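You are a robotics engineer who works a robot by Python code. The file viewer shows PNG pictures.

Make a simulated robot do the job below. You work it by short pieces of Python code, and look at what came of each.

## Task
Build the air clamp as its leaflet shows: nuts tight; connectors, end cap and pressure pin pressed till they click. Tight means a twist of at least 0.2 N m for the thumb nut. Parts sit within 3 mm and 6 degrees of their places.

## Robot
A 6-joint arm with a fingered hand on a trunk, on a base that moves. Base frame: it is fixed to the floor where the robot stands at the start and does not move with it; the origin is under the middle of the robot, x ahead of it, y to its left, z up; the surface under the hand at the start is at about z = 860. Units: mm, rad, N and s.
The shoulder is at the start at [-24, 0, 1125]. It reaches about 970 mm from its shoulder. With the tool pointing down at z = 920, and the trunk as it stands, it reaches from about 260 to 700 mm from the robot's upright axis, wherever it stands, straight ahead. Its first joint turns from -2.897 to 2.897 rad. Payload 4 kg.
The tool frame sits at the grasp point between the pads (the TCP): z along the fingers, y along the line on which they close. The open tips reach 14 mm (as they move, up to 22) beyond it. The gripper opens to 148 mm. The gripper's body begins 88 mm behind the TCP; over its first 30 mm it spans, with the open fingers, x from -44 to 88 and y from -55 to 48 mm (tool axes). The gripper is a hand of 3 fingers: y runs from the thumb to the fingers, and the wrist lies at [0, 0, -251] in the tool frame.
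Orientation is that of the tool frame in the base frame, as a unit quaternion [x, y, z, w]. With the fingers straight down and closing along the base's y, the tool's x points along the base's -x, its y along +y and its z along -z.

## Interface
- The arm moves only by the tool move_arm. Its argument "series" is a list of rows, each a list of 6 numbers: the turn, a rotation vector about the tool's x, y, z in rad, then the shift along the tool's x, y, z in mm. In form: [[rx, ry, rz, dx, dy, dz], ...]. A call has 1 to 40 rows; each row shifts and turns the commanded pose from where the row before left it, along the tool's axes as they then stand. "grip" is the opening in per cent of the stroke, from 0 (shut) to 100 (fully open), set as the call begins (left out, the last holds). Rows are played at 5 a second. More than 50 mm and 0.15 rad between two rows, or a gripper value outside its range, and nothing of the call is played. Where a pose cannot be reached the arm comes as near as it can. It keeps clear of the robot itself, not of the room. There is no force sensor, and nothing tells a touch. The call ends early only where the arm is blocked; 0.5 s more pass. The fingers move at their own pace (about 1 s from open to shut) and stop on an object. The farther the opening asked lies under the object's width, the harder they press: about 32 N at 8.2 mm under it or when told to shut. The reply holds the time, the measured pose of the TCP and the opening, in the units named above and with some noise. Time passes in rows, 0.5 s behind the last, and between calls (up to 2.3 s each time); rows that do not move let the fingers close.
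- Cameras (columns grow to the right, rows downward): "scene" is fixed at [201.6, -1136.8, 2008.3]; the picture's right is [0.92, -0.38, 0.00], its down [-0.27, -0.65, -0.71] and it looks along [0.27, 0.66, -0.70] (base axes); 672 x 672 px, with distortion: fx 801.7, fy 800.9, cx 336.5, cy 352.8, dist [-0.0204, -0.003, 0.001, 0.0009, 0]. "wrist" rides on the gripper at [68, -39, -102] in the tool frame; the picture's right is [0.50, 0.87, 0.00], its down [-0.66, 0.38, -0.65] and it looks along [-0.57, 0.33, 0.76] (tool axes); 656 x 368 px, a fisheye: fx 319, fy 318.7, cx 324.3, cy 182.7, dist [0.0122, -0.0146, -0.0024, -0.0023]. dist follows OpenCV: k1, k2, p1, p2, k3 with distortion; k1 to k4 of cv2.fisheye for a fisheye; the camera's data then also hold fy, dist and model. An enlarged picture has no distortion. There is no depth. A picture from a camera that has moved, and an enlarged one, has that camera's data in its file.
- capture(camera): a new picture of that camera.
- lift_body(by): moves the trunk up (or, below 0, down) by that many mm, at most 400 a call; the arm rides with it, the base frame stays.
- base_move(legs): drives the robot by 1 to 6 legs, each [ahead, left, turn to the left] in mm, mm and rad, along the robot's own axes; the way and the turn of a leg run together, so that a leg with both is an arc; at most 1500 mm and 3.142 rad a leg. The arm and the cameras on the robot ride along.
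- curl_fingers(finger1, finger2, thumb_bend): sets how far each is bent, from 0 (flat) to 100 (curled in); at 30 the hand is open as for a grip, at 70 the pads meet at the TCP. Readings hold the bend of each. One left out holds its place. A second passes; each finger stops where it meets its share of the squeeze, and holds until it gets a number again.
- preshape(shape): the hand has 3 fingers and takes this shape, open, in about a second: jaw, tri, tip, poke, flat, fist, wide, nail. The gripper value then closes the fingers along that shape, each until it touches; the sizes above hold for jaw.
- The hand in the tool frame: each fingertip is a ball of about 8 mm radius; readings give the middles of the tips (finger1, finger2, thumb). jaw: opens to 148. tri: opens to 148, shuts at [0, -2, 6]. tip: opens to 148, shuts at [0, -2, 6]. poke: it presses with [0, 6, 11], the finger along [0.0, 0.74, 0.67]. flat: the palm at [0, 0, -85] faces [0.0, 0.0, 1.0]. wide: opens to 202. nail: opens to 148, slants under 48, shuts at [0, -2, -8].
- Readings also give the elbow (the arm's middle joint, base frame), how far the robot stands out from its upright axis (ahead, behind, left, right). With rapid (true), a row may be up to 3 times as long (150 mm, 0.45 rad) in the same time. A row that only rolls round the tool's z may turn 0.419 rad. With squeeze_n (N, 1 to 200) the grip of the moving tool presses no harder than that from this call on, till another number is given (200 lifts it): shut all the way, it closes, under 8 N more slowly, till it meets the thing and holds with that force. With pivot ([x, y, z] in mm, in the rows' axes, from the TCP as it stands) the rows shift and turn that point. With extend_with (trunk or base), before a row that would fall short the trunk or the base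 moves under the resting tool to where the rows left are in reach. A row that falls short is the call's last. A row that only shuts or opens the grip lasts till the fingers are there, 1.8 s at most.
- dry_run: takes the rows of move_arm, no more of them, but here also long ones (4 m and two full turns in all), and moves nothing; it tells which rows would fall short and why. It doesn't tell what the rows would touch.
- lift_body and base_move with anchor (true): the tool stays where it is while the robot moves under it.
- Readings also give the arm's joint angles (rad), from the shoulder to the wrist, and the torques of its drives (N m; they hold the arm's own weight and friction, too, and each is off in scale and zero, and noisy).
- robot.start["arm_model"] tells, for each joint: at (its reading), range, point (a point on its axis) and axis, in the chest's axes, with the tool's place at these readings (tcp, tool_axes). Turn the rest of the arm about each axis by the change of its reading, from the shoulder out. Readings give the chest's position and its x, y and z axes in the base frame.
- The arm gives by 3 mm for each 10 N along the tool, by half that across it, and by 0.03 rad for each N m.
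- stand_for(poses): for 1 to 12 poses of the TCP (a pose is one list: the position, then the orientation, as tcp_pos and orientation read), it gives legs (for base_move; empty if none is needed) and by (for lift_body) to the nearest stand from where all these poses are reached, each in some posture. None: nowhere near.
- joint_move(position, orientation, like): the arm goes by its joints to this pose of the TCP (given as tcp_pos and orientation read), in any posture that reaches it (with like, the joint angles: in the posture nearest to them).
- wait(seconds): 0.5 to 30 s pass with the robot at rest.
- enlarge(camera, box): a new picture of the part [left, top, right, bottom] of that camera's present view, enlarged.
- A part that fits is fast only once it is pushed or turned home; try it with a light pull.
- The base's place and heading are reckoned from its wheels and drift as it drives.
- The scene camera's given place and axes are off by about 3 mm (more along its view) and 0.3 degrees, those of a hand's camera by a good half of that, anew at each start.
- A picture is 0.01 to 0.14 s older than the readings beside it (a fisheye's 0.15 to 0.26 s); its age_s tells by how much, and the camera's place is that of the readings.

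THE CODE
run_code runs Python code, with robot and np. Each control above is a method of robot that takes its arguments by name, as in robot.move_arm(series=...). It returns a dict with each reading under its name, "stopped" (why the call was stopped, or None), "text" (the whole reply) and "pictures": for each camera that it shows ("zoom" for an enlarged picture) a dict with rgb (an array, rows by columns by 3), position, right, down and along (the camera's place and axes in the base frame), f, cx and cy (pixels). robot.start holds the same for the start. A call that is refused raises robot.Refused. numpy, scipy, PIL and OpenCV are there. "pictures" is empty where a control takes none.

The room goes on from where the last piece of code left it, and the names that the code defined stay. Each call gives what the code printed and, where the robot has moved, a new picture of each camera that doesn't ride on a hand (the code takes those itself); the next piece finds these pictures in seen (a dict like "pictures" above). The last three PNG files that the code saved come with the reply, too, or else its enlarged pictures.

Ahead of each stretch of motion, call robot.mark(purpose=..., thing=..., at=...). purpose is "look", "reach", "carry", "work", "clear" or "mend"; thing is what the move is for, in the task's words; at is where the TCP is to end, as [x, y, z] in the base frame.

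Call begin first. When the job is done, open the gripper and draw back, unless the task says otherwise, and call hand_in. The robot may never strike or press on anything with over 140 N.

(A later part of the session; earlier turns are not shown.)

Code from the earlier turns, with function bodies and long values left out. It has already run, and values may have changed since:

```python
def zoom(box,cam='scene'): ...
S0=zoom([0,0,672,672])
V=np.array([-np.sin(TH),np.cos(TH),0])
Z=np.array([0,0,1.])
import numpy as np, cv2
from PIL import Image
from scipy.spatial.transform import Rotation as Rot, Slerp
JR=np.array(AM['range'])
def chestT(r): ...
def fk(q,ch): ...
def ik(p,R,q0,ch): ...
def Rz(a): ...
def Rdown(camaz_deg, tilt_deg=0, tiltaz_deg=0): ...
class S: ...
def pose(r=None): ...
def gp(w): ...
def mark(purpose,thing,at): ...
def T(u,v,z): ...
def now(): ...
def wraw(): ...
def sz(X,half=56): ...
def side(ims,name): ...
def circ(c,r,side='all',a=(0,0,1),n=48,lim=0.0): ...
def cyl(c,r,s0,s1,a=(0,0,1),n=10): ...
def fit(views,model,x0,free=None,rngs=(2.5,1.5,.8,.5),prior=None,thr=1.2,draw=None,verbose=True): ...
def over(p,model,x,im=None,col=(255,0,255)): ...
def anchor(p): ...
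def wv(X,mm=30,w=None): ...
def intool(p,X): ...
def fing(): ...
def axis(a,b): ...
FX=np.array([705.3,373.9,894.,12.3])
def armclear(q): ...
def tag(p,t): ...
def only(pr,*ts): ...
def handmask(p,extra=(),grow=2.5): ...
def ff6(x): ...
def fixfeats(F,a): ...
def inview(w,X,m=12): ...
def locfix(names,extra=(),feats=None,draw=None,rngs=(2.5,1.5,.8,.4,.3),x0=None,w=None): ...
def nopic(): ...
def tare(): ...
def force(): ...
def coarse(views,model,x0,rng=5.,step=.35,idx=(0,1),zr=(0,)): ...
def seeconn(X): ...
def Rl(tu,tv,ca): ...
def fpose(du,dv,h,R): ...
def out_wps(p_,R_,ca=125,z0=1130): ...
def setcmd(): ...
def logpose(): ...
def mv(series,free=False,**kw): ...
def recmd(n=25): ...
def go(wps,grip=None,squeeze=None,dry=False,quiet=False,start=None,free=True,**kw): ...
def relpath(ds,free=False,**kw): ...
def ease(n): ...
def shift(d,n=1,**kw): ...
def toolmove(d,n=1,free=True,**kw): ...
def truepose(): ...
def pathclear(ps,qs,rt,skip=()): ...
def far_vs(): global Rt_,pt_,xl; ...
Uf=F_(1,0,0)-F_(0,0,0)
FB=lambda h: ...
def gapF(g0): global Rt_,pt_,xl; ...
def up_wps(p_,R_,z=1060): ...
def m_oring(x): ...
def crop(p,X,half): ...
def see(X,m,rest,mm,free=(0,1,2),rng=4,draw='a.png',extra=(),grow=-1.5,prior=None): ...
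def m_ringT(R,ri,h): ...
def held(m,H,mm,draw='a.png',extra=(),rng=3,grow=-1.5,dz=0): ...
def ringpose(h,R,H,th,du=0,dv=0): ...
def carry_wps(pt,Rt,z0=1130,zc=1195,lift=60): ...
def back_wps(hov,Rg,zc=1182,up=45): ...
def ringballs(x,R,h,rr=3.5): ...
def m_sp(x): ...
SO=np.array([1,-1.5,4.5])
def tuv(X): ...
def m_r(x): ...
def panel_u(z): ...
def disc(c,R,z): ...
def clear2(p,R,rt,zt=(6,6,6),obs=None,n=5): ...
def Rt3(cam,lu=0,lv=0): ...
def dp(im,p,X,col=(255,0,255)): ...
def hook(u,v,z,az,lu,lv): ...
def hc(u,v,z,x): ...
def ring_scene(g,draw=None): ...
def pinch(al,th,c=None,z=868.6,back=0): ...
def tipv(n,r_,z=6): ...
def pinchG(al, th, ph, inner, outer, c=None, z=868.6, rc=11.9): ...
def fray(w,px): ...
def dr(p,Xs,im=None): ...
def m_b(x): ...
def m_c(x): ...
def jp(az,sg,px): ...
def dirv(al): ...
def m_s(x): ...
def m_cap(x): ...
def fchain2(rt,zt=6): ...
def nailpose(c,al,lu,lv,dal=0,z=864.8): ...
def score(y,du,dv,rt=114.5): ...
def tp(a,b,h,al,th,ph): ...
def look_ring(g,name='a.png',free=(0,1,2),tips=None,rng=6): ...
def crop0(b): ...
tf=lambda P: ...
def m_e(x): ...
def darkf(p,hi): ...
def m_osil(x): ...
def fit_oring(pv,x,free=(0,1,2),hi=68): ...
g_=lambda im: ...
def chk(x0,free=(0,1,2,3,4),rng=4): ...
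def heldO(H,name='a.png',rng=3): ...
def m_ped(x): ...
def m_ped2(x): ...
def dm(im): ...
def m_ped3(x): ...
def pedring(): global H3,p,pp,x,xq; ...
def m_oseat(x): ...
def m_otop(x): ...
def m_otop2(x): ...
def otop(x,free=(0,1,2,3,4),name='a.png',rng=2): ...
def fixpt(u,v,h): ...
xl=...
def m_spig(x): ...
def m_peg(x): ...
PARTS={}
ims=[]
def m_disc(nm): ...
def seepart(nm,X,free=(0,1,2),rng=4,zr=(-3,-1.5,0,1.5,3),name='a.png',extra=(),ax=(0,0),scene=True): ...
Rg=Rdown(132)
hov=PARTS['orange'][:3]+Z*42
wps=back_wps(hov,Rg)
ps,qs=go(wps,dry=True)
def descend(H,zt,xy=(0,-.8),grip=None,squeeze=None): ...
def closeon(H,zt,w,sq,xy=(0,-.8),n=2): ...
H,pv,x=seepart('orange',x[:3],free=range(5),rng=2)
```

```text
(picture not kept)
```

```python
Rt=Rl(0,0,120);pt,_=ringpose(128,Rt,H,8)
wps=carry_wps(pt,Rt,lift=45)
ps,qs=go(wps,dry=True,step=44,acc=14);pathclear(ps,qs,27)
assert min(armclear(q) for q in qs)>25
mark('carry','orange bumper',pt)
go(wps,step=44,acc=14);fing();tare()
def heldpart(nm,H,name='a.png',extra=()):
    p0_,R0_=pose();a_=R0_@H[1];return seepart(nm,p0_+R0_@H[0],free=range(5),rng=2.5,zr=(-2,-1,0,1,2),ax=(a_[0]/a_[2]*1000,a_[1]/a_[2]*1000),name=name,extra=extra)
def discballs(x,R,t):
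    return ringballs(x,R-t/2+1,t,rr=t/2+1.5)+ringballs(x,12.5,t,rr=6)+(ringballs(x,17,t,rr=6) if R>22 else [])
H,pv,x=heldpart('orange',H)
FEAT=['r1lo','r2lo','r3lo','r4lo','r1hi','r2hi','r3hi','r4hi','r1tip','r2tip','r3tip','r4tip','sNo','sFo']
xl=locfix(FEAT,extra=discballs(x,20,8),x0=xl);nopic();print(x[:3]-xl[:3])
```

```text
ik err 0.0 margins [1.63, 1.36, 0.93, 2.64, 0.34, 1.62] end [-0.42, 0.54, 0.0, 0.98, -0.08, 1.45, 0.39] rows 29
every row is in reach
min clear (24.1, 'r2', 'f1') at row 29 of 29 | leaflet 56.5 at 21
at [ 706.7  374.7 1029. ] err [ 0.7 -0.3 -0.5] rot err [-2.0, 1.0, 2.0] cmd err [ 0.1 -0.1 -0.1] w 36.9 t 216.7
tips [[23.3, 11.6, 6.2], [-21.8, 11.7, 4.4], [0.0, -25.4, 7.1]] centre [ 0.7 -0.   5.9] r 25.4 w 36.9 [60.0, 61.0, 60.0]
fit [707.58, 373.57, 1029.49, -1.09, -13.98] sd [0.01, 0.01, 0.02, 0.66, 0.66] n 140 / 205 inl 140 med 0.018
in tool [-1.29  0.62 -0.49] [-0.014, -0.006, -1.0] t 216.7
fit [706.78, 376.29, 900.34, 10.16, 2.35, 2.41] sd [0.05, 0.04, 0.24, 0.05, 0.42, 0.9] n 108 / 366 inl 100 med 0.054
[('r2lo', 24), ('r3lo', 10), ('r4lo', 0), ('r1hi', 10), ('r2hi', 16), ('r3hi', 0), ('r4hi', 0), ('r1tip', 26), ('r2tip', 3), ('r3tip', 0), ('r4tip', 0), ('sNo', 13), ('sFo', 0)]
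[  0.8   -2.71 129.15]
at 217 s; pictures: scene, a.png, n.png
```

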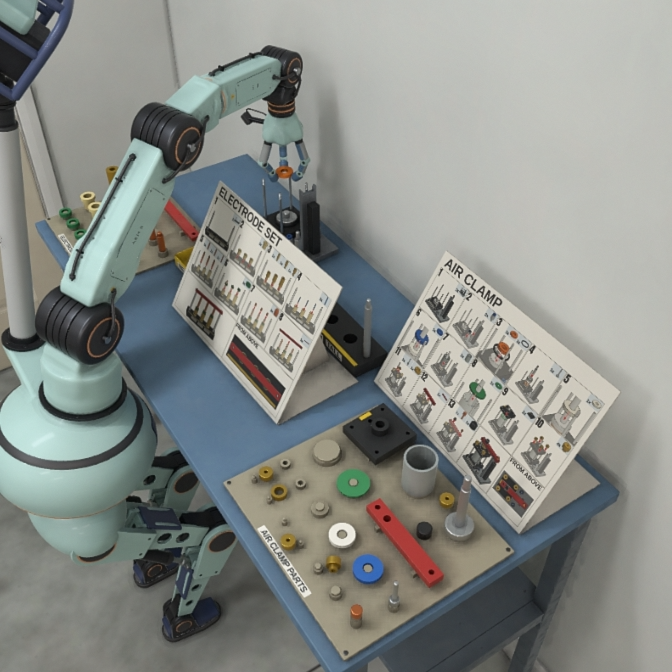

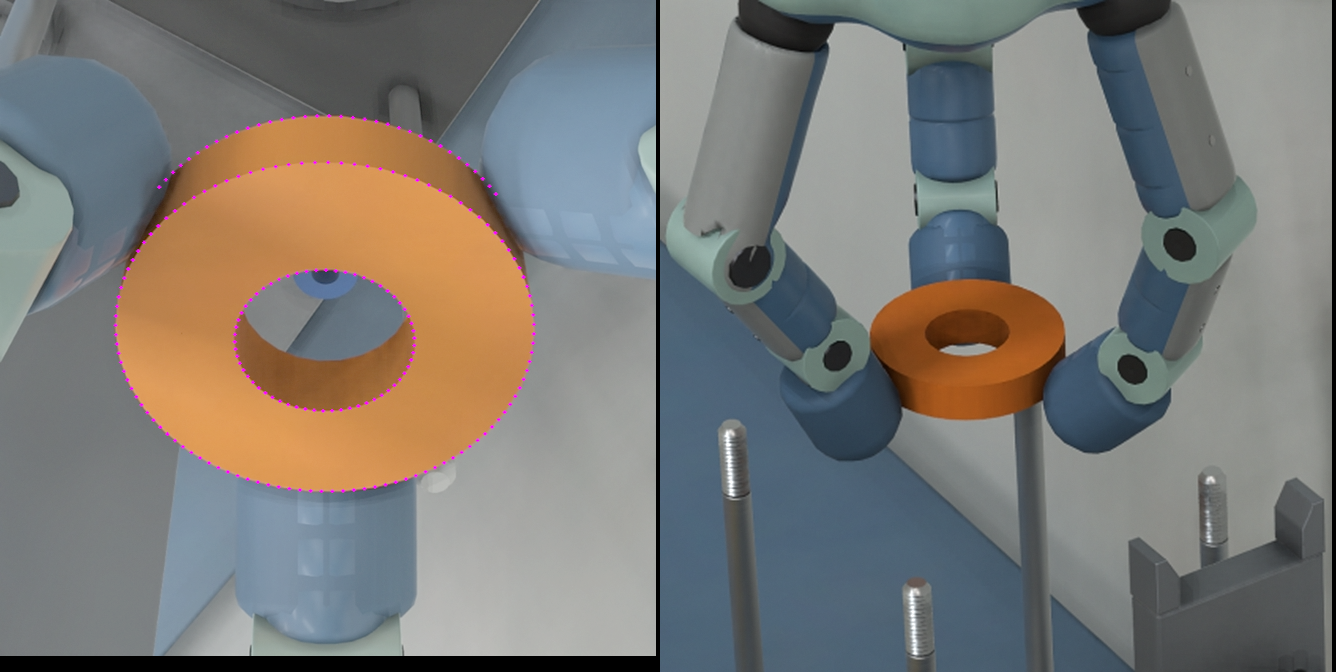

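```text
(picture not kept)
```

```python
def locfix(names,extra=(),feats=None,draw=None,rngs=(1.2,.8,.4,.3),x0=None,w=None,rng=3.6,zr=(-4,-3,-2,-1,0,1,2,3)):
    w=w or wraw();feats=feats or fixfeats;x0=np.r_[FX,0,0] if x0 is None else np.r_[x0[:4],0,0];d=feats(*ff6(x0));vs=[]
    for n in names:
        if inview(w,d[n][0]): vs.append(handmask(tag(wv(d[n][0],mm=d[n][1],w=w),n),extra,grow=1))
    def model(x):
        d=feats(*ff6(x));return [only(dict(q),p['tag']) for p in vs for q in d[p['tag']][2]]
    c0=x0.copy()
    if rng: x0=coarse(vs,model,x0,rng=rng,step=.4,zr=zr)
    x=fit(vs,model,x0,rngs=rngs,prior=lambda x:[(x[4])*.03,(x[5])*.03,(x[3]-c0[3])*.4,*((x[:3]-c0[:3])*.03)])
    print([(p['tag'],int(e[2].sum())) for p,e in zip(vs,S.E) if e[2].sum()])
    S.vs=vs
    if draw:
        ims=[cv2.resize(g_(over(p,model,x)),(328,328),interpolation=cv2.INTER_AREA) for p,e in zip(vs,S.E) if e[2].sum()];ims+=[ims[0]*0]*(-len(ims)%4)
        Image.fromarray(np.vstack([np.hstack(ims[i:i+4]) for i in range(0,len(ims),4)])).save(draw)
    nopic();return x
xl=locfix(FEAT,extra=discballs(x,20,8),draw='b.png');print(x[:3]-xl[:3])
ps_=handmask(wv(fixpt(0,0,12),mm=36),discballs(x,20,8),grow=0)
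def m_sp2(y):
    c=fixpt(y[0],y[1],0);return [circ(c+Z*y[2],y[3],'far',n=80,lim=.1),circ(c+Z*y[4],y[5],'all',n=80),circ(c+Z*y[6],y[7],'all',n=40),circ(c+Z*y[4],y[8],'near',n=30),circ(c+Z*y[9],29.55,'near',n=60)]
y=fit([ps_],m_sp2,[0,0,8.3,24.2,9.6,23,22.5,6.3,7.83,2],free=range(2,10),rngs=(1,.6,.4))
side([g_(over(ps_,m_sp2,y))],'a.png');nopic()
```

```text
fit [709.57, 375.09, 889.23, 12.2, 1.85, -2.24] sd [0.01, 0.01, 0.03, 0.01, 0.13, 0.17] n 177 / 366 inl 170 med 0.026
[('r2lo', 24), ('r3lo', 24), ('r4lo', 3), ('r1hi', 20), ('r2hi', 19), ('r1tip', 33), ('r2tip', 16), ('r4tip', 12), ('sNo', 20)]
[ -1.98  -1.52 140.27]
fit [0.0, 0.0, 8.36, 24.48, 9.52, 23.12, 22.44, 6.62, 7.56, -1.61] sd [0.16, 0.05, 0.06, 0.02, 0.07, 0.02, 0.04, 0.15] n 188 / 205 inl 167 med 0.053
at 217 s; pictures: b.png, a.png, n.png
```

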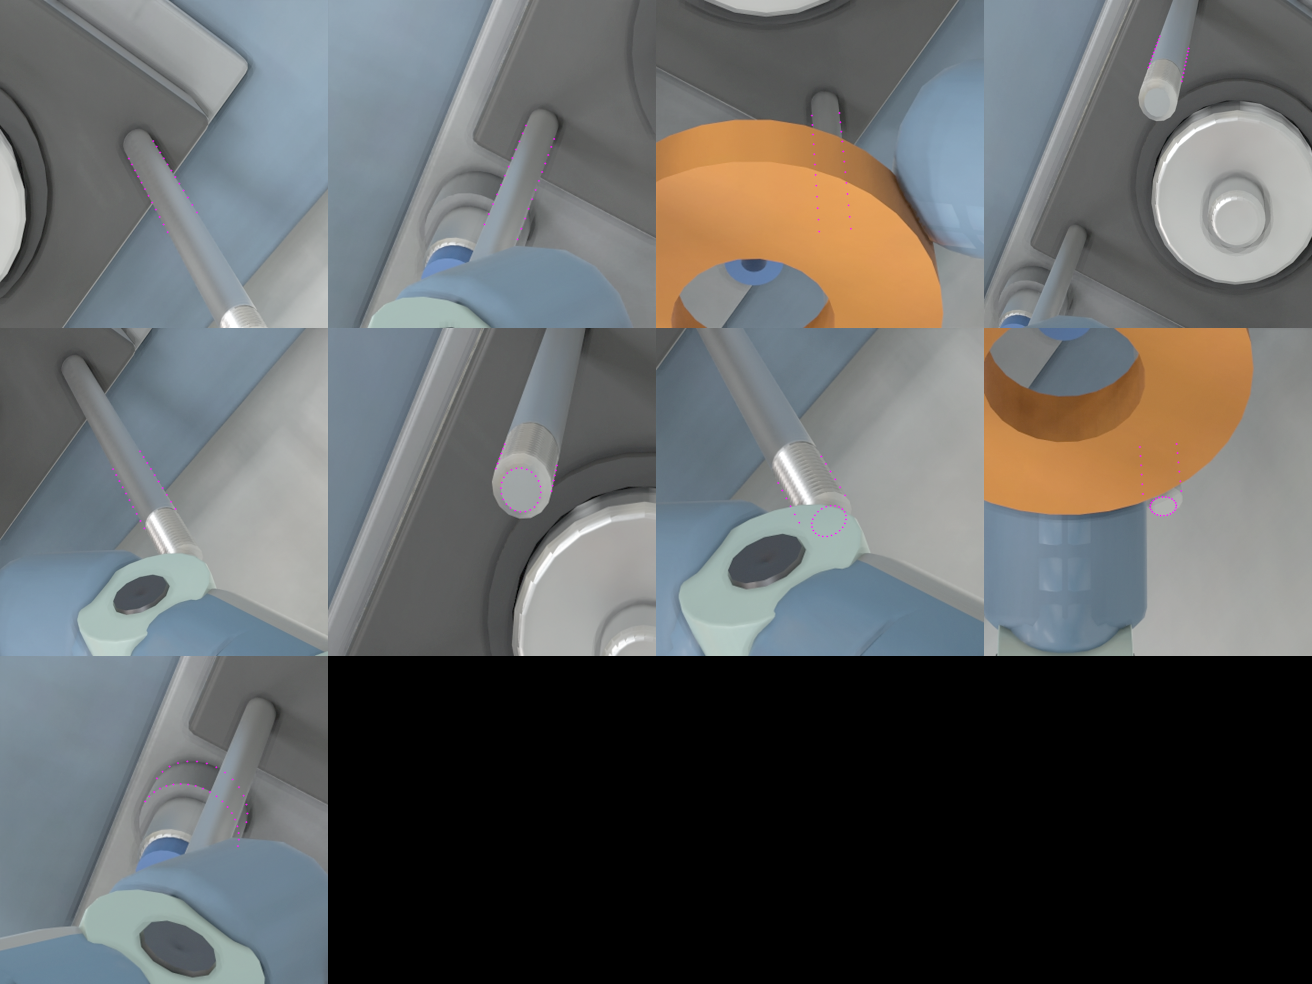

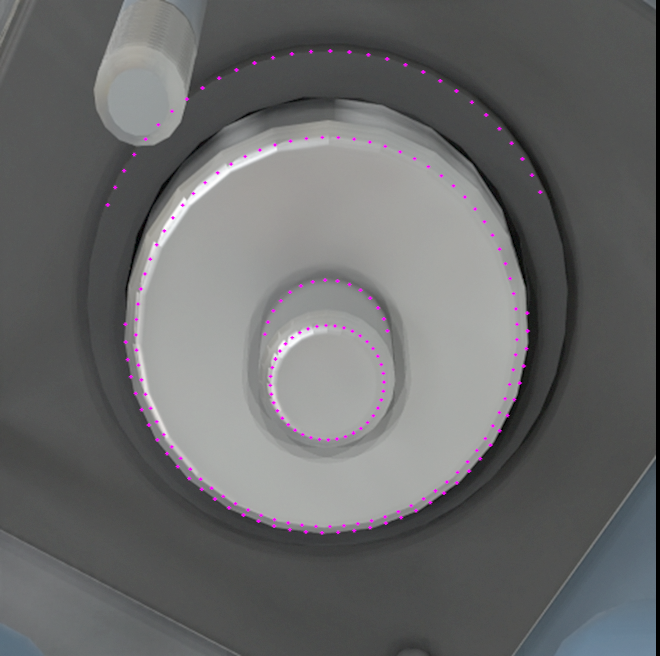

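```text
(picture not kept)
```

```python
w=wraw();print({k:v for k,v in w.items() if k!='rgb'})
r=now();print(r['time'],r['tcp_pos'],r['chest position'])
xl2=locfix(FEAT,extra=discballs(x,20,8));print(pose()[0]-xl2[:3], np.array([706.7,374.7,1029.])-xl[:3])
r=now();print(r['time'],r['tcp_pos'])
xl3=locfix(FEAT,extra=discballs(x,20,8));print(pose()[0]-xl3[:3])
```

```text
{'position': array([ 653.7,  432.3, 1130.6]), 'right': array([ 0.74,  0.68, -0.  ]), 'down': array([ 0.51, -0.56,  0.65]), 'along': array([ 0.44, -0.48, -0.76]), 'f': 319.0, 'cx': 324.3, 'cy': 182.7, 'fy': 318.7, 'dist': array([ 0.01, -0.01, -0.  , -0.  ]), 'model': 'fisheye', 'age_s': 0.234}
217.2 [706.7, 374.5, 1029.4] [153.2, 35.3, 1032.6]
fit [707.53, 374.45, 893.67, 12.2, 0.93, -1.29] sd [0.01, 0.01, 0.02, 0.01, 0.1, 0.13] n 171 / 366 inl 164 med 0.020
[('r2lo', 24), ('r3lo', 23), ('r4lo', 1), ('r1hi', 20), ('r2hi', 19), ('r4hi', 2), ('r1tip', 35), ('r2tip', 8), ('r4tip', 13), ('sNo', 20)]
[ -0.83   0.05 135.73] [ -2.87  -0.39 139.77]
217.7 [706.6, 374.5, 1029.4]
fit [707.39, 374.45, 893.59, 12.2, 0.62, -1.0] sd [0.01, 0.01, 0.02, 0.01, 0.12, 0.14] n 172 / 366 inl 165 med 0.021
[('r2lo', 24), ('r3lo', 23), ('r4lo', 1), ('r1hi', 20), ('r2hi', 19), ('r4hi', 2), ('r1tip', 34), ('r2tip', 10), ('r4tip', 12), ('sNo', 21)]
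[ -0.79   0.05 135.81]
at 218 s; pictures: scene, n.png
```

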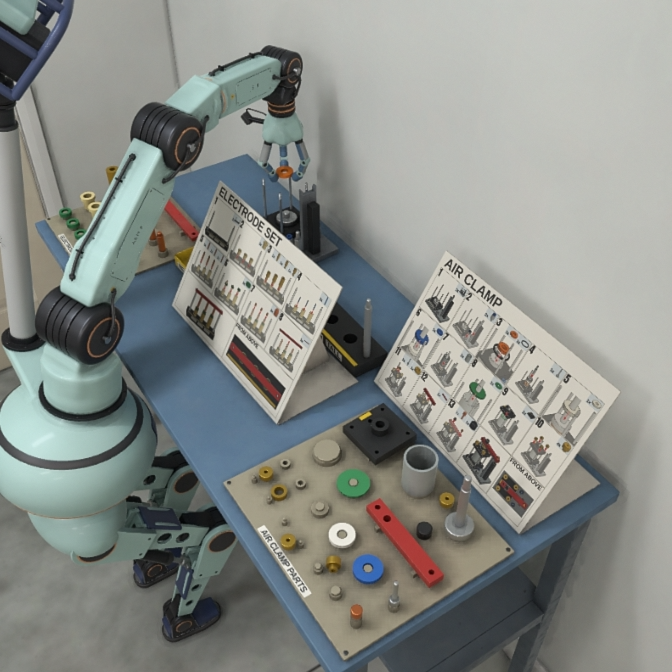

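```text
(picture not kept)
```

```python
xl=xl3
def partpos(H):
    w_=anchor(wraw());return w_['tcp']+w_['Rt']@H[0],w_['Rt']@H[1]
c_,a_=partpos(H);print(c_-fixpt(0,0,136))
d=fixpt(0,0,26+8)-c_;print(d)
mark('carry','orange bumper',S.cmd[0]+d-Z*10)
dh=d*[1,1,0]
relpath([dh*.6+Z*-7,dh*.4+Z*-14]+[Z*(d[2]+21)*k for k in ease(5)]+[[0,0,0]]*2);force()
H,pv,x=heldpart('orange',H,extra=[(fixpt(-36,36,h),3.5) for h in range(0,108,2)])
STUD=lambda:[(fixpt(-36,36,h),3.5) for h in range(0,108,2)]
def fixfeats2(F,a):
    d=fixfeats(F,a);d['spig']=(F(0,0,8),36,[circ(F(0,0,9.52),23.12,'near',a,60),circ(F(0,0,8.3),24.45,'near',a,60),circ(F(0,0,22.44),6.62,'all',a,30)]);return d
xl=locfix(['r1lo','r1hi','r4lo','r4hi','r3lo','r2lo','spig'],extra=discballs(x,20,8),feats=fixfeats2,x0=xl,draw='b.png',rng=2,zr=(-2,-1,0,1,2));print(x[:3]-xl[:3])
```

```text
[ 0.23 -0.99  0.3 ]
[  -0.13    1.06 -102.3 ]
at [708.3, 377.5, 927.4] w 37.2 t 219.6
force on hand [-1.1 -1.2  0.5] moment [ 0.01 -0.02 -0.04]
fit [709.26, 376.2, 927.85, -9.76, -16.05] sd [0.01, 0.01, 0.02, 0.59, 0.58] n 146 / 205 inl 146 med 0.016
in tool [-1.47  0.66 -0.45] [-0.014, -0.009, -1.0] t 219.6
fit [708.02, 375.39, 893.5, 12.08, 1.41, -2.71] sd [0.02, 0.03, 0.06, 0.02, 0.65, 0.41] n 106 / 226 inl 97 med 0.027
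[('r1lo', 24), ('r1hi', 9), ('r4lo', 7), ('r4hi', 7), ('r2lo', 1), ('spig', 52)]
[ 1.24  0.81 34.35]
at 220 s; pictures: scene, a.png, b.png, n.png
```

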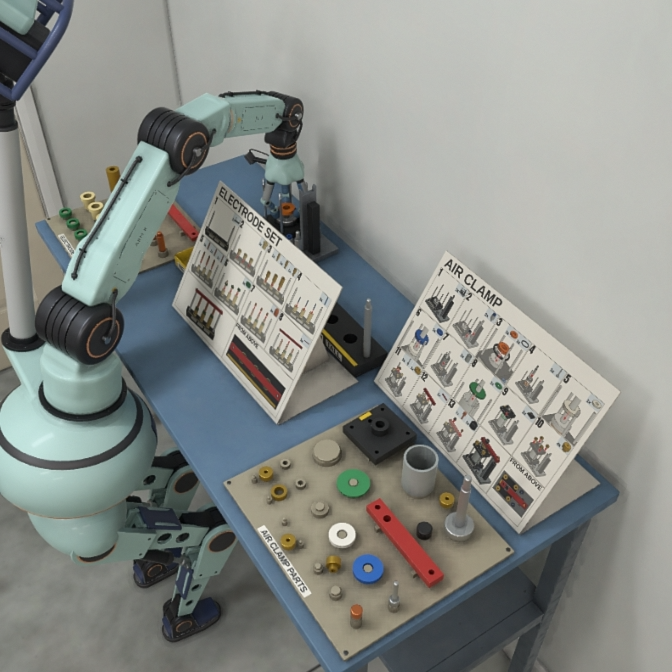

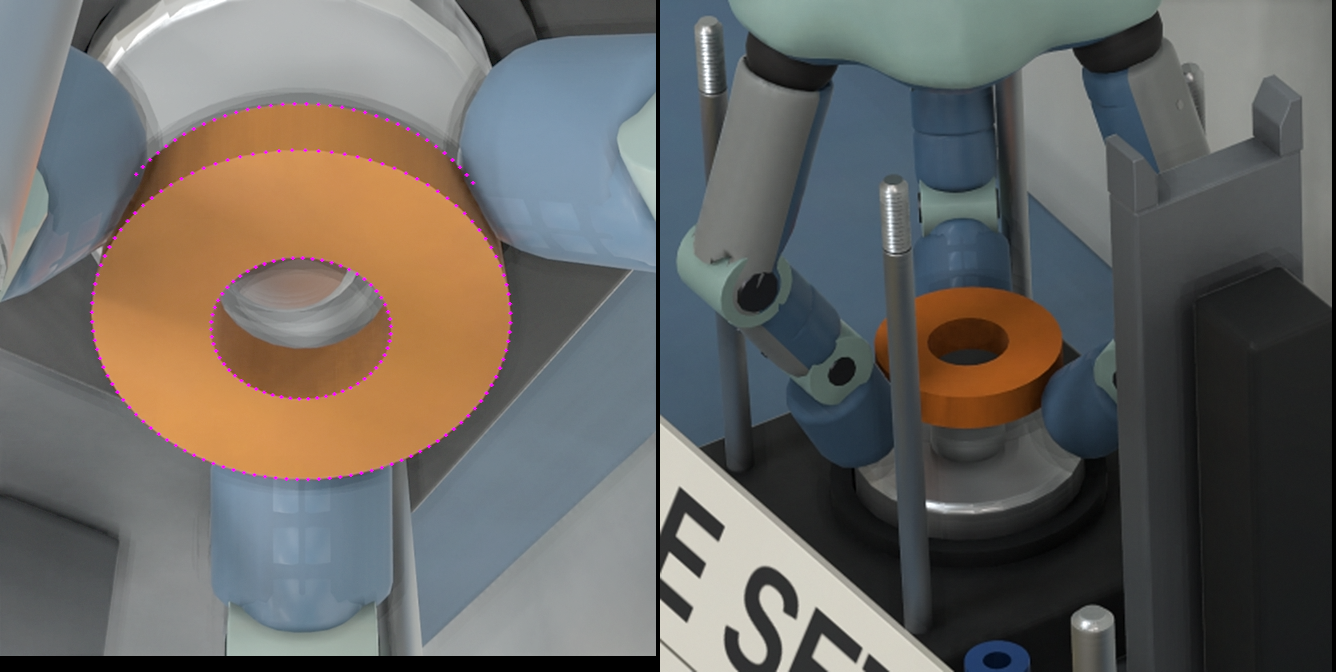

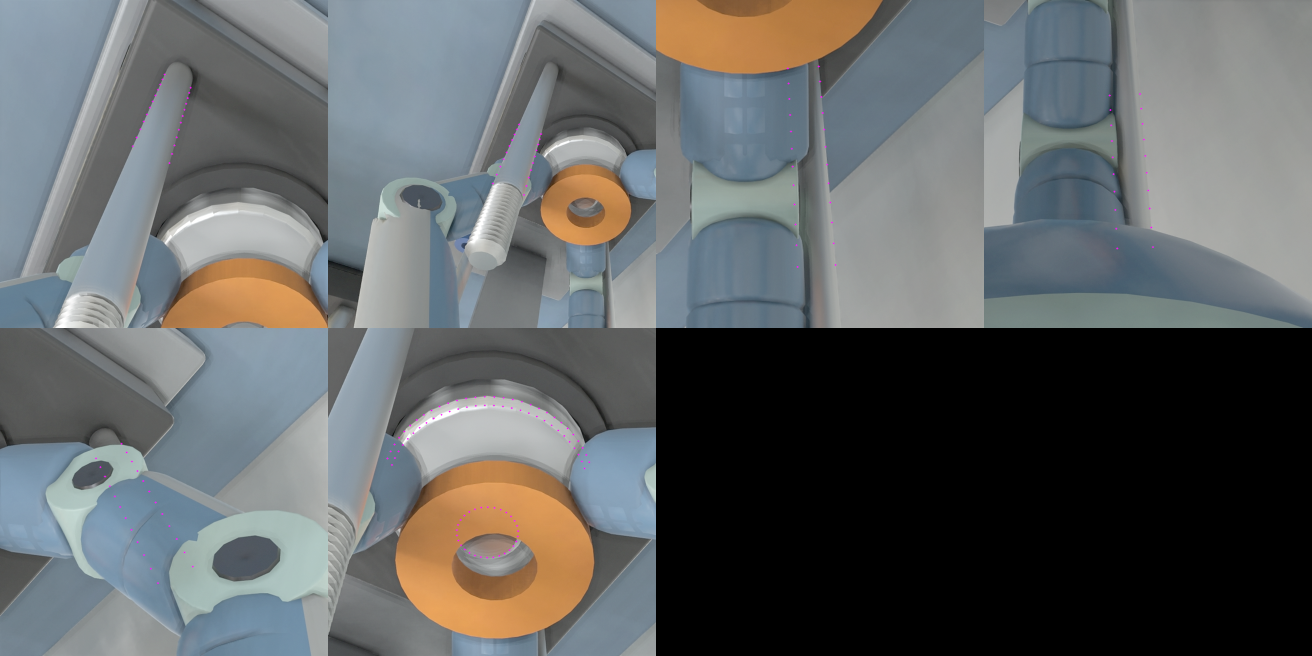

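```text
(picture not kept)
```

```python
d=np.array([-1.3,-.9,-9.8]);relpath([d*[.8,.8,.15],d*[.2,.2,.35],d*[0,0,.5],[0,0,0]]);F=force()
H2,pv,x=heldpart('orange',H,extra=STUD(),name='b.png')
assert F[2]<5 and abs(H2[0][2]-H[0][2])<1.5
mark('clear','orange bumper',S.cmd[0])
mv([[0]*6],grip=gp(52),squeeze_n=20)
side([g_(wv(fixpt(0,0,12),mm=42)['rgb']),g_(sz(fixpt(0,0,12)-SO,26)['rgb'])],'a.png');nopic()
```

```text
at [706.5, 376.5, 918.2] w 36.3 t 220.5
force on hand [0.  0.5 2.4] moment [-0.09 -0.02  0.02]
fit [707.79, 375.49, 918.46, -0.61, -6.67] sd [0.01, 0.02, 0.03, 0.74, 0.72] n 140 / 205 inl 140 med 0.019
in tool [-1.26  1.05 -0.26] [-0.006, -0.003, -1.0] t 220.5
at 222 s; pictures: scene, b.png, a.png, n.png
```

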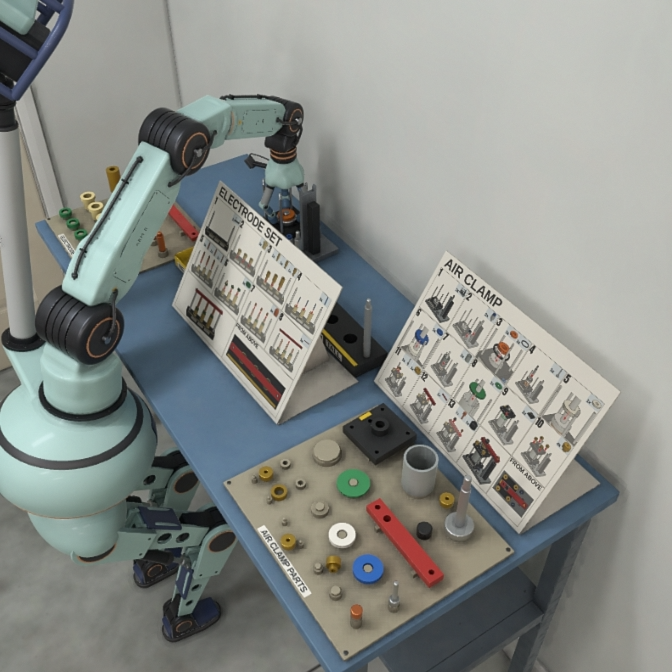

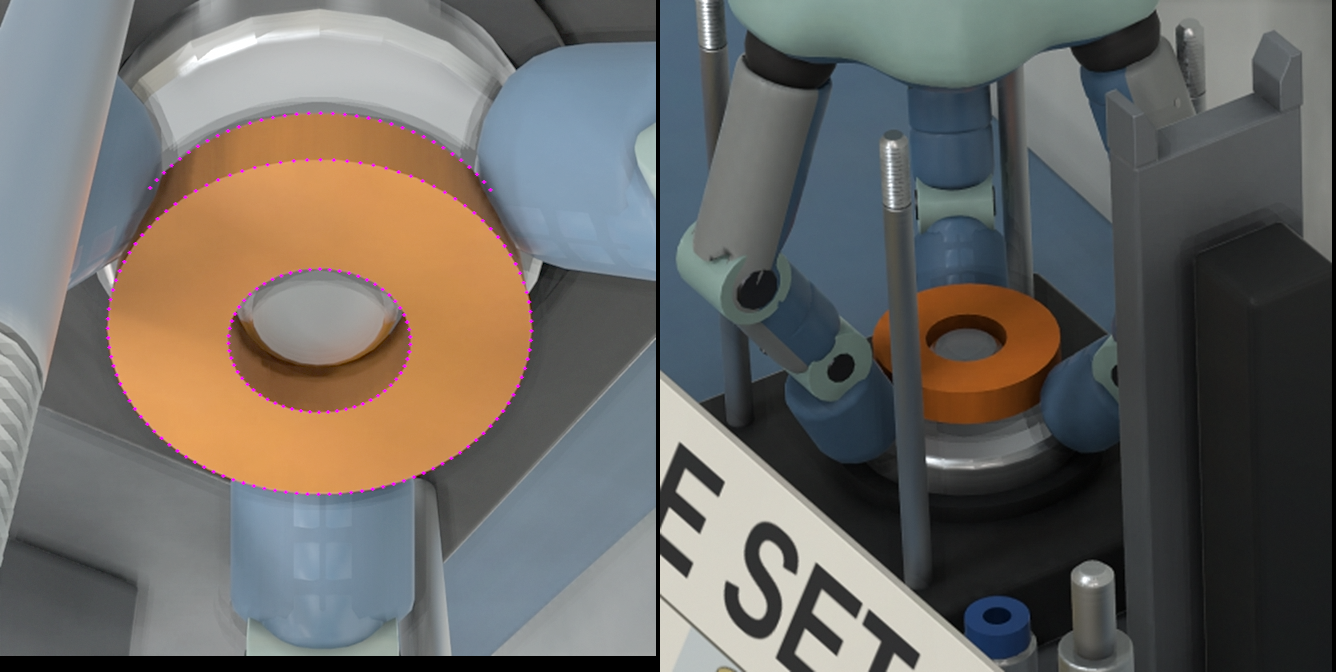

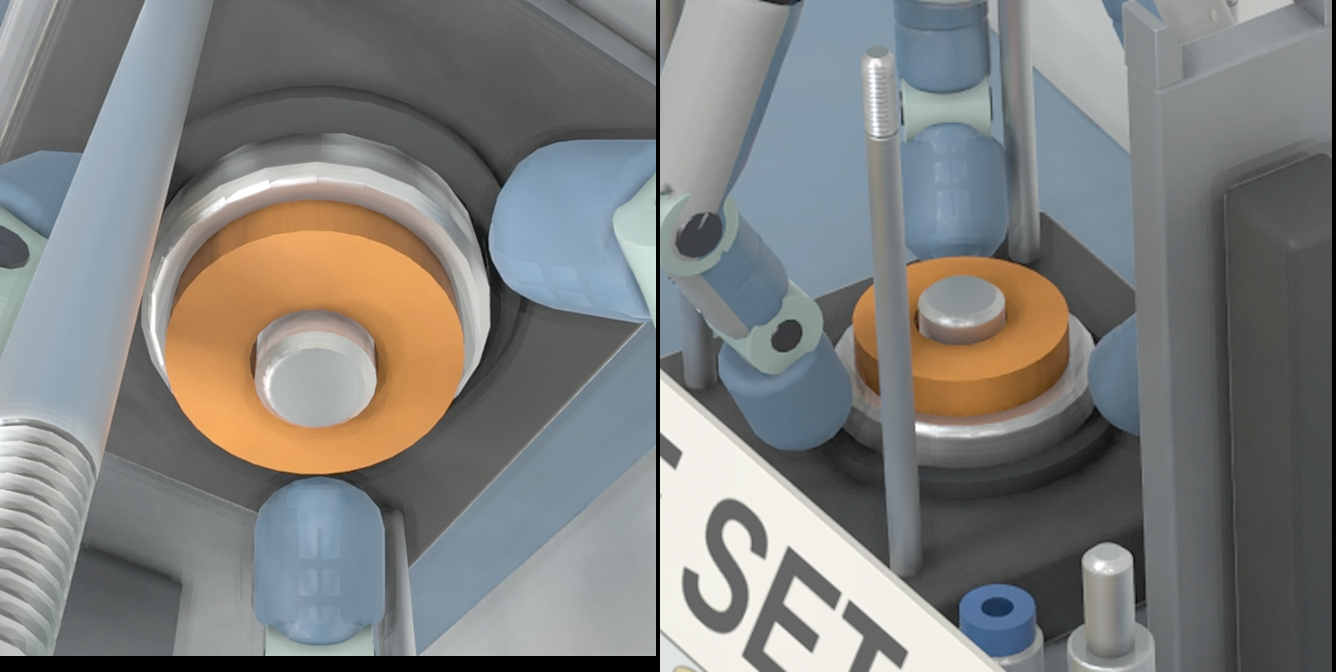

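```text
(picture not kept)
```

```python
print(JR.round(2).tolist(),S.r['robot x, y, heading'],S.r['chest position'],S.r['stands out'],S.r['trunk travel left (down, up)'])
c0,C0=chestT(S.r)
qB=np.array([1.2,.5,0,1.6,.2,1.0,0]);qF=np.array([-.42,.54,0,.98,-.08,1.45,.39])
POS={'piston':((669,-537,985),qB),'pistonUp':((669,-537,1040),qB),'nutC':((678,-479,890),qB),'gpin':((514,-616,930),qB),'ppin':((450,-618,915),qB),'ecap':((618,-515,890),qB),'blue':((501,-548,925),qB),'tube':((654,-422,980),qB),
     'fixHi':((706,375,1140),qF),'fixLo':((706,375,950),qF),'farNut':((734,418,1020),qF),'fixHi2':((706,375,1100),qF)}
for dv in (0,-40,-60,-80,-100,-120):
    ch=(c0+dv*V,C0);o=[]
    for k,(p,q0_) in POS.items():
        q,e=ik(np.array(p,float),Rdown(60),q0_,ch);o.append('%s %.0f/%.2f'%(k,e,q[3]))
    print(dv,' | '.join(o))
```

```text
[[-2.86, 2.86], [-1.47, 2.06], [0.0, 0.0], [0.03, 2.57], [-2.86, 2.86], [-2.01, 2.01], [-3.0, 3.0]] [219.9, 46.1, 0.182] [153.2, 35.2, 1032.6] [591.0, 313.0, 358.0, 260.0] [-176.0, 141.0]
0 piston 38/0.21 | pistonUp 48/0.21 | nutC 2/0.21 | gpin 17/0.21 | ppin 0/0.21 | ecap 0/0.53 | blue 0/0.87 | tube 0/0.82 | fixHi 0/0.42 | fixLo 0/1.15 | farNut 0/0.58 | fixHi2 0/0.72
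-40 piston 17/0.21 | pistonUp 28/0.21 | nutC 0/0.79 | gpin 0/0.55 | ppin 0/0.86 | ecap 0/0.91 | blue 0/1.13 | tube 0/1.06 | fixHi 7/0.21 | fixLo 0/1.06 | farNut 2/0.21 | fixHi2 0/0.53
-60 piston 6/0.21 | pistonUp 18/0.21 | nutC 0/0.93 | gpin 0/0.78 | ppin 0/1.01 | ecap 0/1.04 | blue 0/1.24 | tube 0/1.15 | fixHi 12/0.21 | fixLo 0/1.00 | farNut 8/0.21 | fixHi2 0/0.34
-80 piston 0/0.48 | pistonUp 7/0.21 | nutC 0/1.04 | gpin 0/0.94 | ppin 0/1.14 | ecap 0/1.15 | blue 0/1.34 | tube 0/1.24 | fixHi 17/0.21 | fixLo 0/0.93 | farNut 14/0.21 | fixHi2 4/0.21
-100 piston 0/0.71 | pistonUp 0/0.43 | nutC 0/1.15 | gpin 0/1.07 | ppin 0/1.25 | ecap 0/1.25 | blue 0/1.43 | tube 0/1.32 | fixHi 23/0.21 | fixLo 0/0.85 | farNut 20/0.21 | fixHi2 10/0.21
-120 piston 0/0.86 | pistonUp 0/0.68 | nutC 0/1.24 | gpin 0/1.19 | ppin 0/1.35 | ecap 0/1.34 | blue 0/1.52 | tube 0/1.39 | fixHi 28/0.21 | fixLo 0/0.76 | farNut 26/0.21 | fixHi2 16/0.21
at 222 s; pictures: none, as the robot has not moved
```

```python
print(robot.start['chest position'],robot.start['chest axes'],robot.start['trunk travel left (down, up)'],robot.start['stands out'])
cs,Cs=chestT(robot.start);bx,by,bh=221,50.4,.179
print('now rel base',Rz(bh).T@(c0-[bx,by,0]))
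for dv in (0,-20,-40,-60,-80):
    ch=(np.array([bx,by,0])+Rz(bh)@cs+dv*V,Rz(bh)@Cs);o=[]
    for k,(p,q0_) in POS.items():
        q,e=ik(np.array(p,float),Rdown(60),q0_,ch);o.append('%s %.0f/%.2f'%(k,e,q[3]))
    print(dv,' | '.join(o))
ps_=[[*map(float,p),*Rot.from_matrix(Rdown(60)).as_quat()] for p,_ in POS.values()]
print(robot.stand_for(poses=[[float(a) for a in p] for p in ps_])['text'][:400])
```

```text
[-54.8, 0.3, 1130.2] [[0.9912, 0.0, -0.1322], [0.0, 1.0, 0.0], [0.1322, 0.0, 0.9912]] [-275.0, 42.0] [422.0, 278.0, 358.0, 260.0]
now rel base [ -69.42   -2.89 1032.6 ]
0 piston 22/0.21 | pistonUp 28/0.21 | nutC 0/0.56 | gpin 8/0.21 | ppin 0/0.58 | ecap 0/0.70 | blue 0/0.99 | tube 0/1.04 | fixHi 0/1.05 | fixLo 0/1.34 | farNut 0/0.99 | fixHi2 0/1.14
-20 piston 11/0.21 | pistonUp 17/0.21 | nutC 0/0.77 | gpin 0/0.49 | ppin 0/0.80 | ecap 0/0.88 | blue 0/1.12 | tube 0/1.14 | fixHi 0/1.00 | fixLo 0/1.30 | farNut 0/0.93 | fixHi2 0/1.10
-40 piston 0/0.24 | pistonUp 6/0.21 | nutC 0/0.92 | gpin 0/0.75 | ppin 0/0.97 | ecap 0/1.01 | blue 0/1.23 | tube 0/1.24 | fixHi 0/0.94 | fixLo 0/1.26 | farNut 0/0.86 | fixHi2 0/1.05
-60 piston 0/0.65 | pistonUp 0/0.48 | nutC 0/1.04 | gpin 0/0.92 | ppin 0/1.10 | ecap 0/1.13 | blue 0/1.34 | tube 0/1.33 | fixHi 0/0.87 | fixLo 0/1.21 | farNut 0/0.78 | fixHi2 0/0.99
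-80 piston 0/0.83 | pistonUp 0/0.72 | nutC 0/1.15 | gpin 0/1.06 | ppin 0/1.22 | ecap 0/1.24 | blue 0/1.43 | tube 0/1.41 | fixHi 0/0.80 | fixLo 0/1.15 | farNut 0/0.67 | fixHi2 0/0.92
legs: None
by: None
at 222 s; pictures: scene
```

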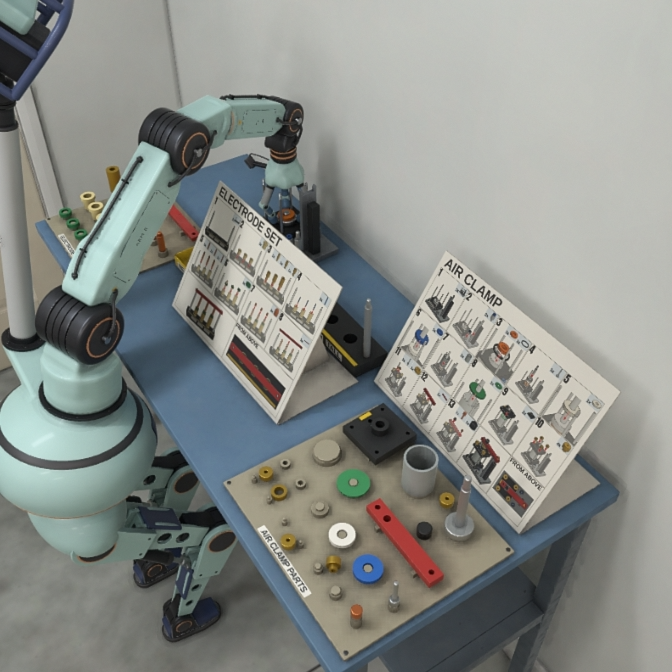

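```python
q=zoom([0,330,300,630]);im=q['rgb'].copy()
E=np.array([T(260,v,860)-SO for v in np.arange(-500,300,10.)])
im=dr(q,E,im)
c0,C0=chestT(S.r)
im=dr(q,[c0+C0[:,2]*t for t in np.arange(-400,101,10.)],im)
side([im,cv2.resize(S0['rgb'][330:630,0:300],(672,672),interpolation=cv2.INTER_CUBIC)],'a.png');nopic()
P=lambda ks:[[float(a) for a in [*POS[k][0],*Rot.from_matrix(Rdown(60)).as_quat()]] for k in ks]
for ks in (['pistonUp'],['fixHi'],['pistonUp','fixHi'],['pistonUp','fixLo'],['piston','fixHi2'],['nutC','farNut'],['gpin','farNut','nutC']):
    print(ks,robot.stand_for(poses=P(ks))['text'].replace('\n',' ')[:200])
```

```text
['pistonUp'] legs: [[0.0, -300.0, 0.0]] by: 0.0
['fixHi'] legs: [] by: 100.0
['pistonUp', 'fixHi'] legs: None by: None
['pistonUp', 'fixLo'] legs: [[75.0, -150.0, 0.0], [0.0, 0.0, 0.262]] by: -100.0
['piston', 'fixHi2'] legs: None by: None
['nutC', 'farNut'] legs: [[75.0, 0.0, 0.0], [0.0, 0.0, 1.047]] by: -100.0
['gpin', 'farNut', 'nutC'] legs: None by: None
at 222 s; pictures: scene, a.png, n.png
```

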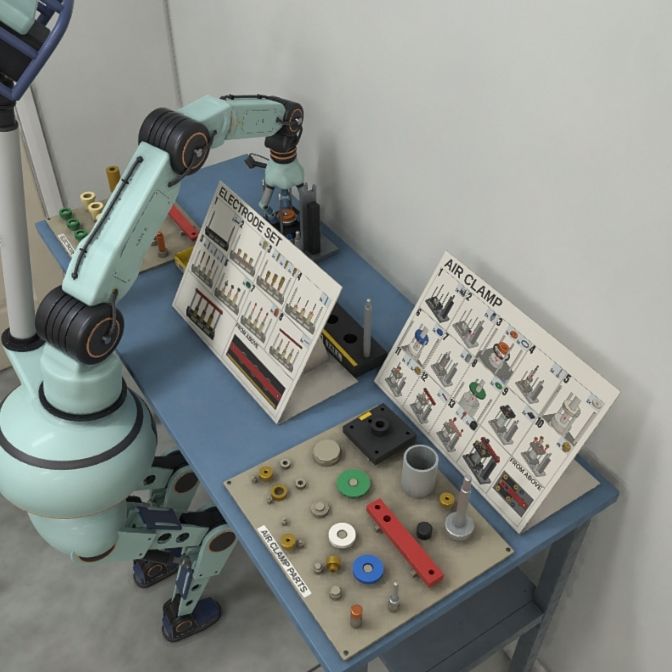

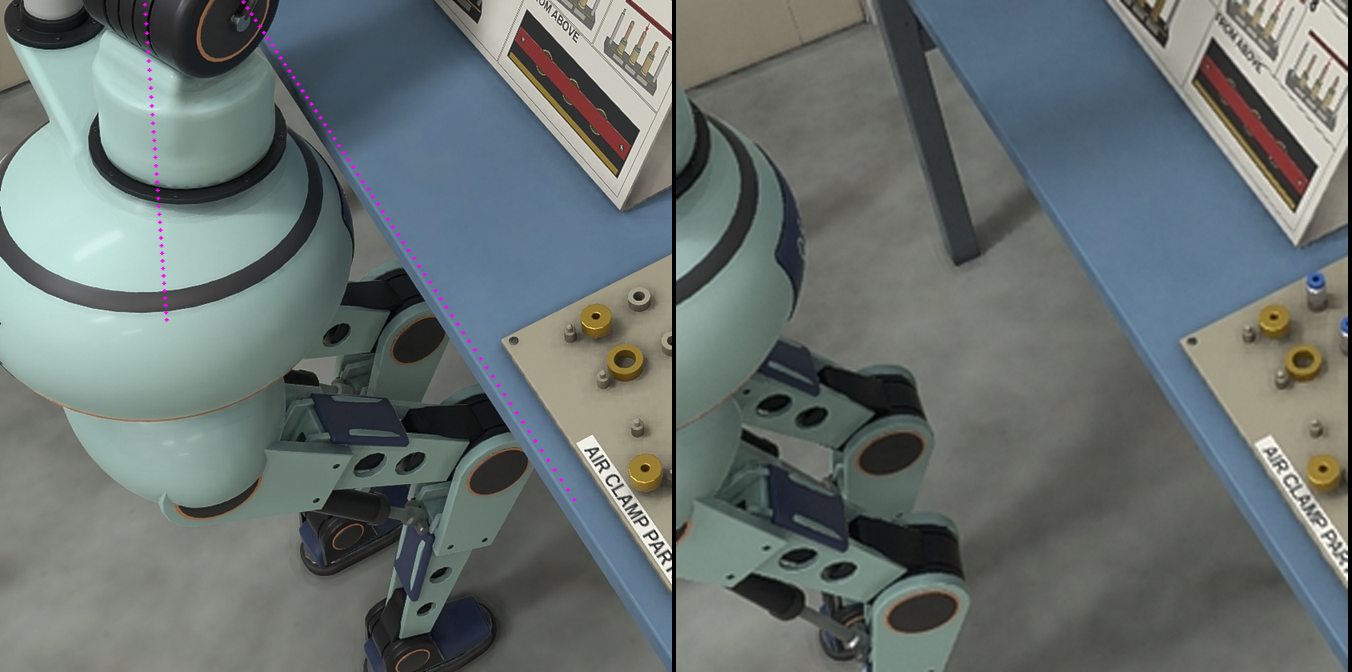

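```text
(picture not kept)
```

```python
PX=np.array([669,-537,950.])
q=sz(PX-SO,44)
def m_pis(x):
    c=np.r_[x[:2],0];z0,zd,zs,zt,R,r1,r2=x[2:9]
    return [circ(c+Z*z0,R,'near',n=70,lim=.2),circ(c+Z*zd,R,'near',n=70,lim=.2),circ(c+Z*zd,R,'far',n=50,lim=.0),cyl(c,r1,zd+25,zs-3,n=20),cyl(c,r2,zs+8,zt-4,n=8),circ(c+Z*zt,r2-1,'all',n=24),circ(c+Z*zs,r1,'near',n=24),circ(c+Z*zd,r1,'near',n=24)]
x0=np.array([668,-535.5,871.5,885,985.5,1014.5,24,8,6.])
side([q,over(q,m_pis,x0)],'a.png');nopic()
```

```text
at 222 s; pictures: a.png, n.png
```

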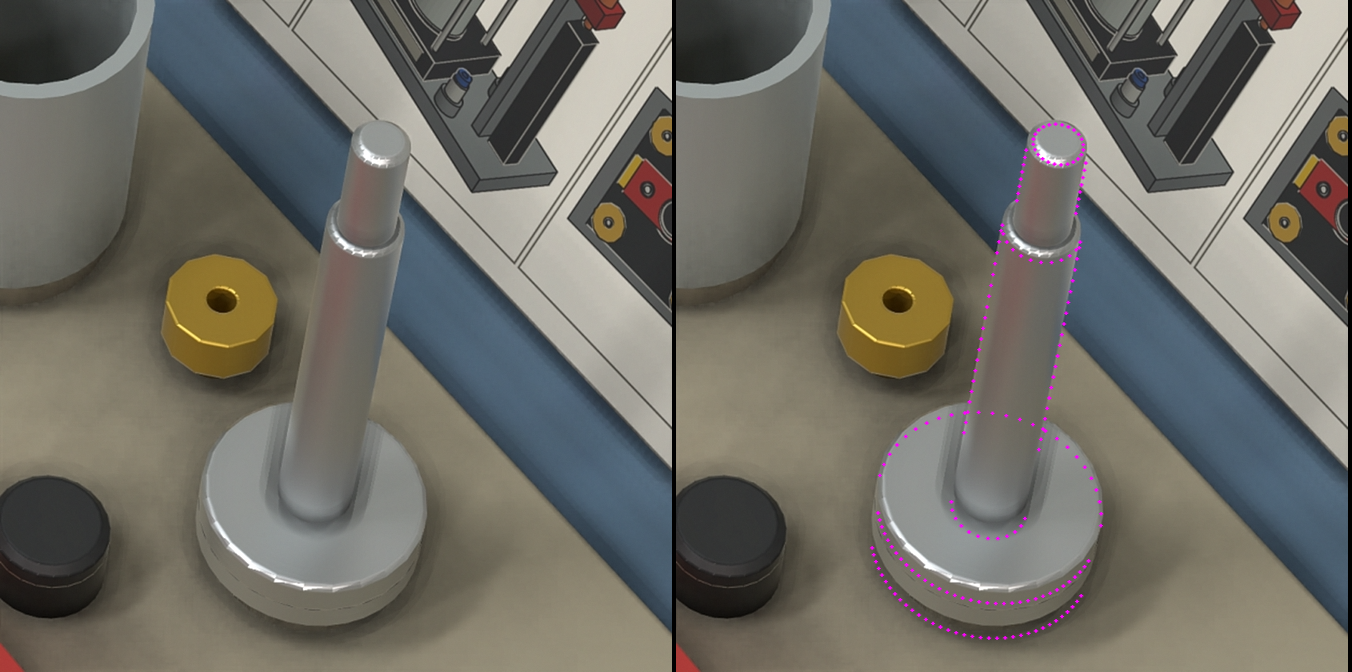

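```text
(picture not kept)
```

```python
def m_pis(x):
    c=np.r_[x[:2],0];z0,zd,zs,zt,R,r1,r2=x[2:9]
    return [circ(c+Z*z0,R,'near',n=70,lim=.2),cyl(c,R,z0+2,zd-3,n=4),circ(c+Z*zd,R-1,'far',n=50,lim=.0),cyl(c,r1,zd+25,zs-3,n=20),cyl(c,r2,zs+8,zt-4,n=8),circ(c+Z*zt,r2-1.1,'far',n=24),circ(c+Z*zs,r2,'near',n=24),circ(c+Z*zd,r1,'near',n=24)]
x0=np.array([669.5,-532,870.5,885.5,986,1013,24,8,6.])
x0=coarse([q],m_pis,np.r_[x0[:2],x0[2:]],rng=3);xp=fit([q],m_pis,x0,free=[0,1,3,4,5,6,7,8],rngs=(2,1.2,.8,.5));PIS=xp.copy()
side([over(q,m_pis,xp)],'a.png');nopic();print(xp[3:6]-xp[2])
```

```text
fit [670.29, -532.22, 870.5, 884.4, 981.54, 1010.94, 24.22, 8.01, 5.99] sd [0.02, 0.02, 0.08, 0.1, 0.07, 0.02, 0.01, 0.02] n 151 / 160 inl 136 med 0.039
[ 13.9  111.04 140.44]
at 222 s; pictures: a.png, n.png
```

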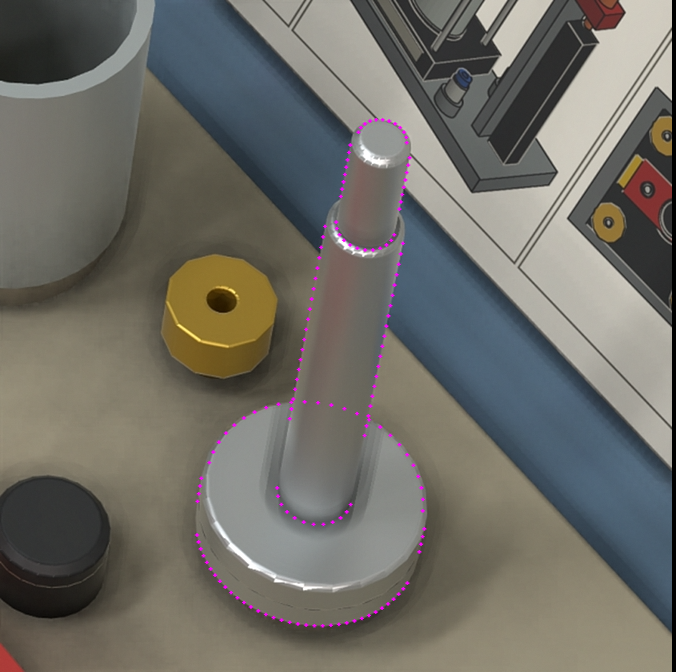

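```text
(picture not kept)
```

```python
PB=np.array([671.3,-533.7,875.])
Rg=Rdown(50,15,130);hov=PB+Z*166
p_,R_=S.cmd
wps=[(np.r_[p_[:2],1045],R_),(np.r_[p_[:2],1100]-Uf*40,R_),(T(610,60,1182),Rdown(112)),(T(548,-320,1185),Rdown(80,5,130)),(T(545,-540,1100),Rdown(58,13,130)),(hov,Rg)]
ps,qs=go(wps,dry=True);pathclear(ps,qs,33);print(qs[:,3].round(2))
print([clear2(a,B,30,n=1) for a,B in ps[-8:]])
```

```text
ik err 7.1 margins [1.75, 1.03, 0.18, 2.68, 0.43, 2.51] end [1.12, 1.02, 0.0, 0.21, 0.18, 1.53, 0.33] rows 28
would fall short: row 27, 28 (row 27: the arm is stretched; short by 9.0 mm and 0.0 rad; the last pose is in reach with the trunk moved by 50.0 mm; with extend_with the robot looks for a place from which the rows are in reach)
min clear (1.1, 'r4', 'f2') at row 0 of 28 | leaflet 43.2 at 13
[1.21 1.18 1.12 1.03 0.97 1.02 1.12 1.23 1.32 1.39 1.44 1.48 1.51 1.53 1.53 1.51 1.48 1.44 1.38 1.31 1.27 1.23 1.17 1.09 0.99 0.85 0.63 0.21 0.21]
[[(100.2, 'panel', 'th')], [(123.7, 'panel', 'cam')], [(140.9, 'panel', 'cam')], [], [], [], [], []]
at 222 s; pictures: scene
```

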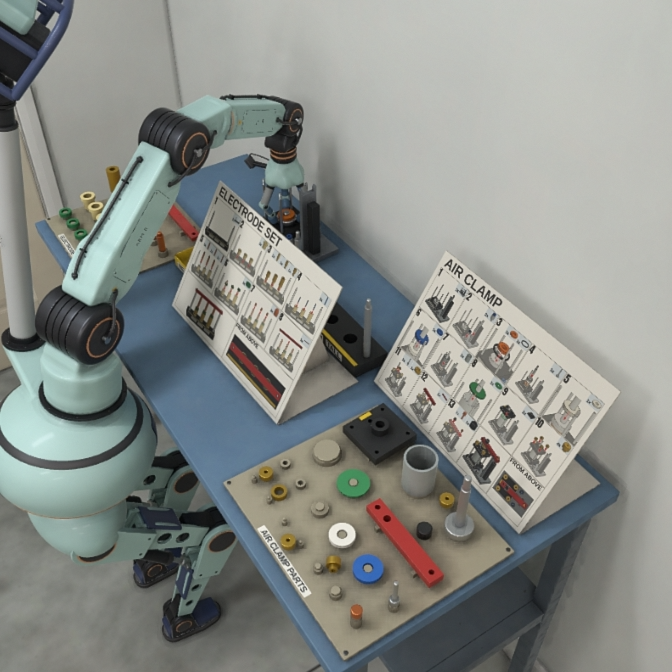

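```python
ch=chestT(S.r);_,_,pt_=fk(np.array([0,0.5,0,0.21,0,1,0]),ch);SH=pt_[1];Lmax=np.linalg.norm(pt_[5]-pt_[1]);print(SH,tuv(SH),Lmax)
def reach(p,lean,dv,dz=0):
    sh=SH+dv*V+dz*Z;p=np.array(p,float);d=sh-p;az=np.degrees(np.arctan2(d[1],d[0]));R=Rdown(0,lean,az);return Lmax-np.linalg.norm(p-R[:,2]*251-sh)
L={'pisHov':(671,-534,1041),'pisGr':(671,-534,981),'pisLift':(671,-534,995),'nutC':(678,-479,890),'gpin':(514,-616,935),'ppin':(450,-618,925),'ecap':(618,-515,900),'tube':(654,-422,985),'fixPis':(706,375,1125),'fixTube':(706,375,1125),'fixWash':(706,375,1078),'farNut':(734,418,1022)}
for dv in (0,-25,-50,-75,-100):
    print(dv,' '.join('%s %.0f/%.0f'%(k,reach(p,0,dv),reach(p,15,dv)) for k,p in L.items()))
```

```text
[ 182.19   40.52 1026.99] [ 186.6    5.7 1027. ] 724.0457026494431
0 pisHov -75/-11 pisGr -58/7 pisLift -61/3 nutC -3/62 gpin -29/37 ppin -2/63 ecap 7/73 tube 31/95 fixPis 11/72 fixTube 11/72 fixWash 33/95 farNut 12/75
-25 pisHov -55/9 pisGr -37/28 pisLift -41/24 nutC 18/83 gpin -5/60 ppin 22/87 ecap 29/94 tube 50/115 fixPis 3/63 fixTube 3/63 fixWash 24/86 farNut 2/66
-50 pisHov -35/29 pisGr -16/49 pisLift -20/44 nutC 38/103 gpin 18/83 ppin 46/111 ecap 50/116 tube 69/134 fixPis -6/54 fixTube -6/54 fixWash 15/77 farNut -9/55
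-75 pisHov -15/48 pisGr 4/69 pisLift 0/64 nutC 58/123 gpin 41/107 ppin 69/135 ecap 72/137 tube 88/152 fixPis -16/45 fixTube -16/45 fixWash 5/67 farNut -20/44
-100 pisHov 4/68 pisGr 24/89 pisLift 20/84 nutC 77/143 gpin 65/130 ppin 93/158 ecap 93/158 tube 106/170 fixPis -27/34 fixTube -27/34 fixWash -6/56 farNut -32/32
at 222 s; pictures: none, as the robot has not moved
```

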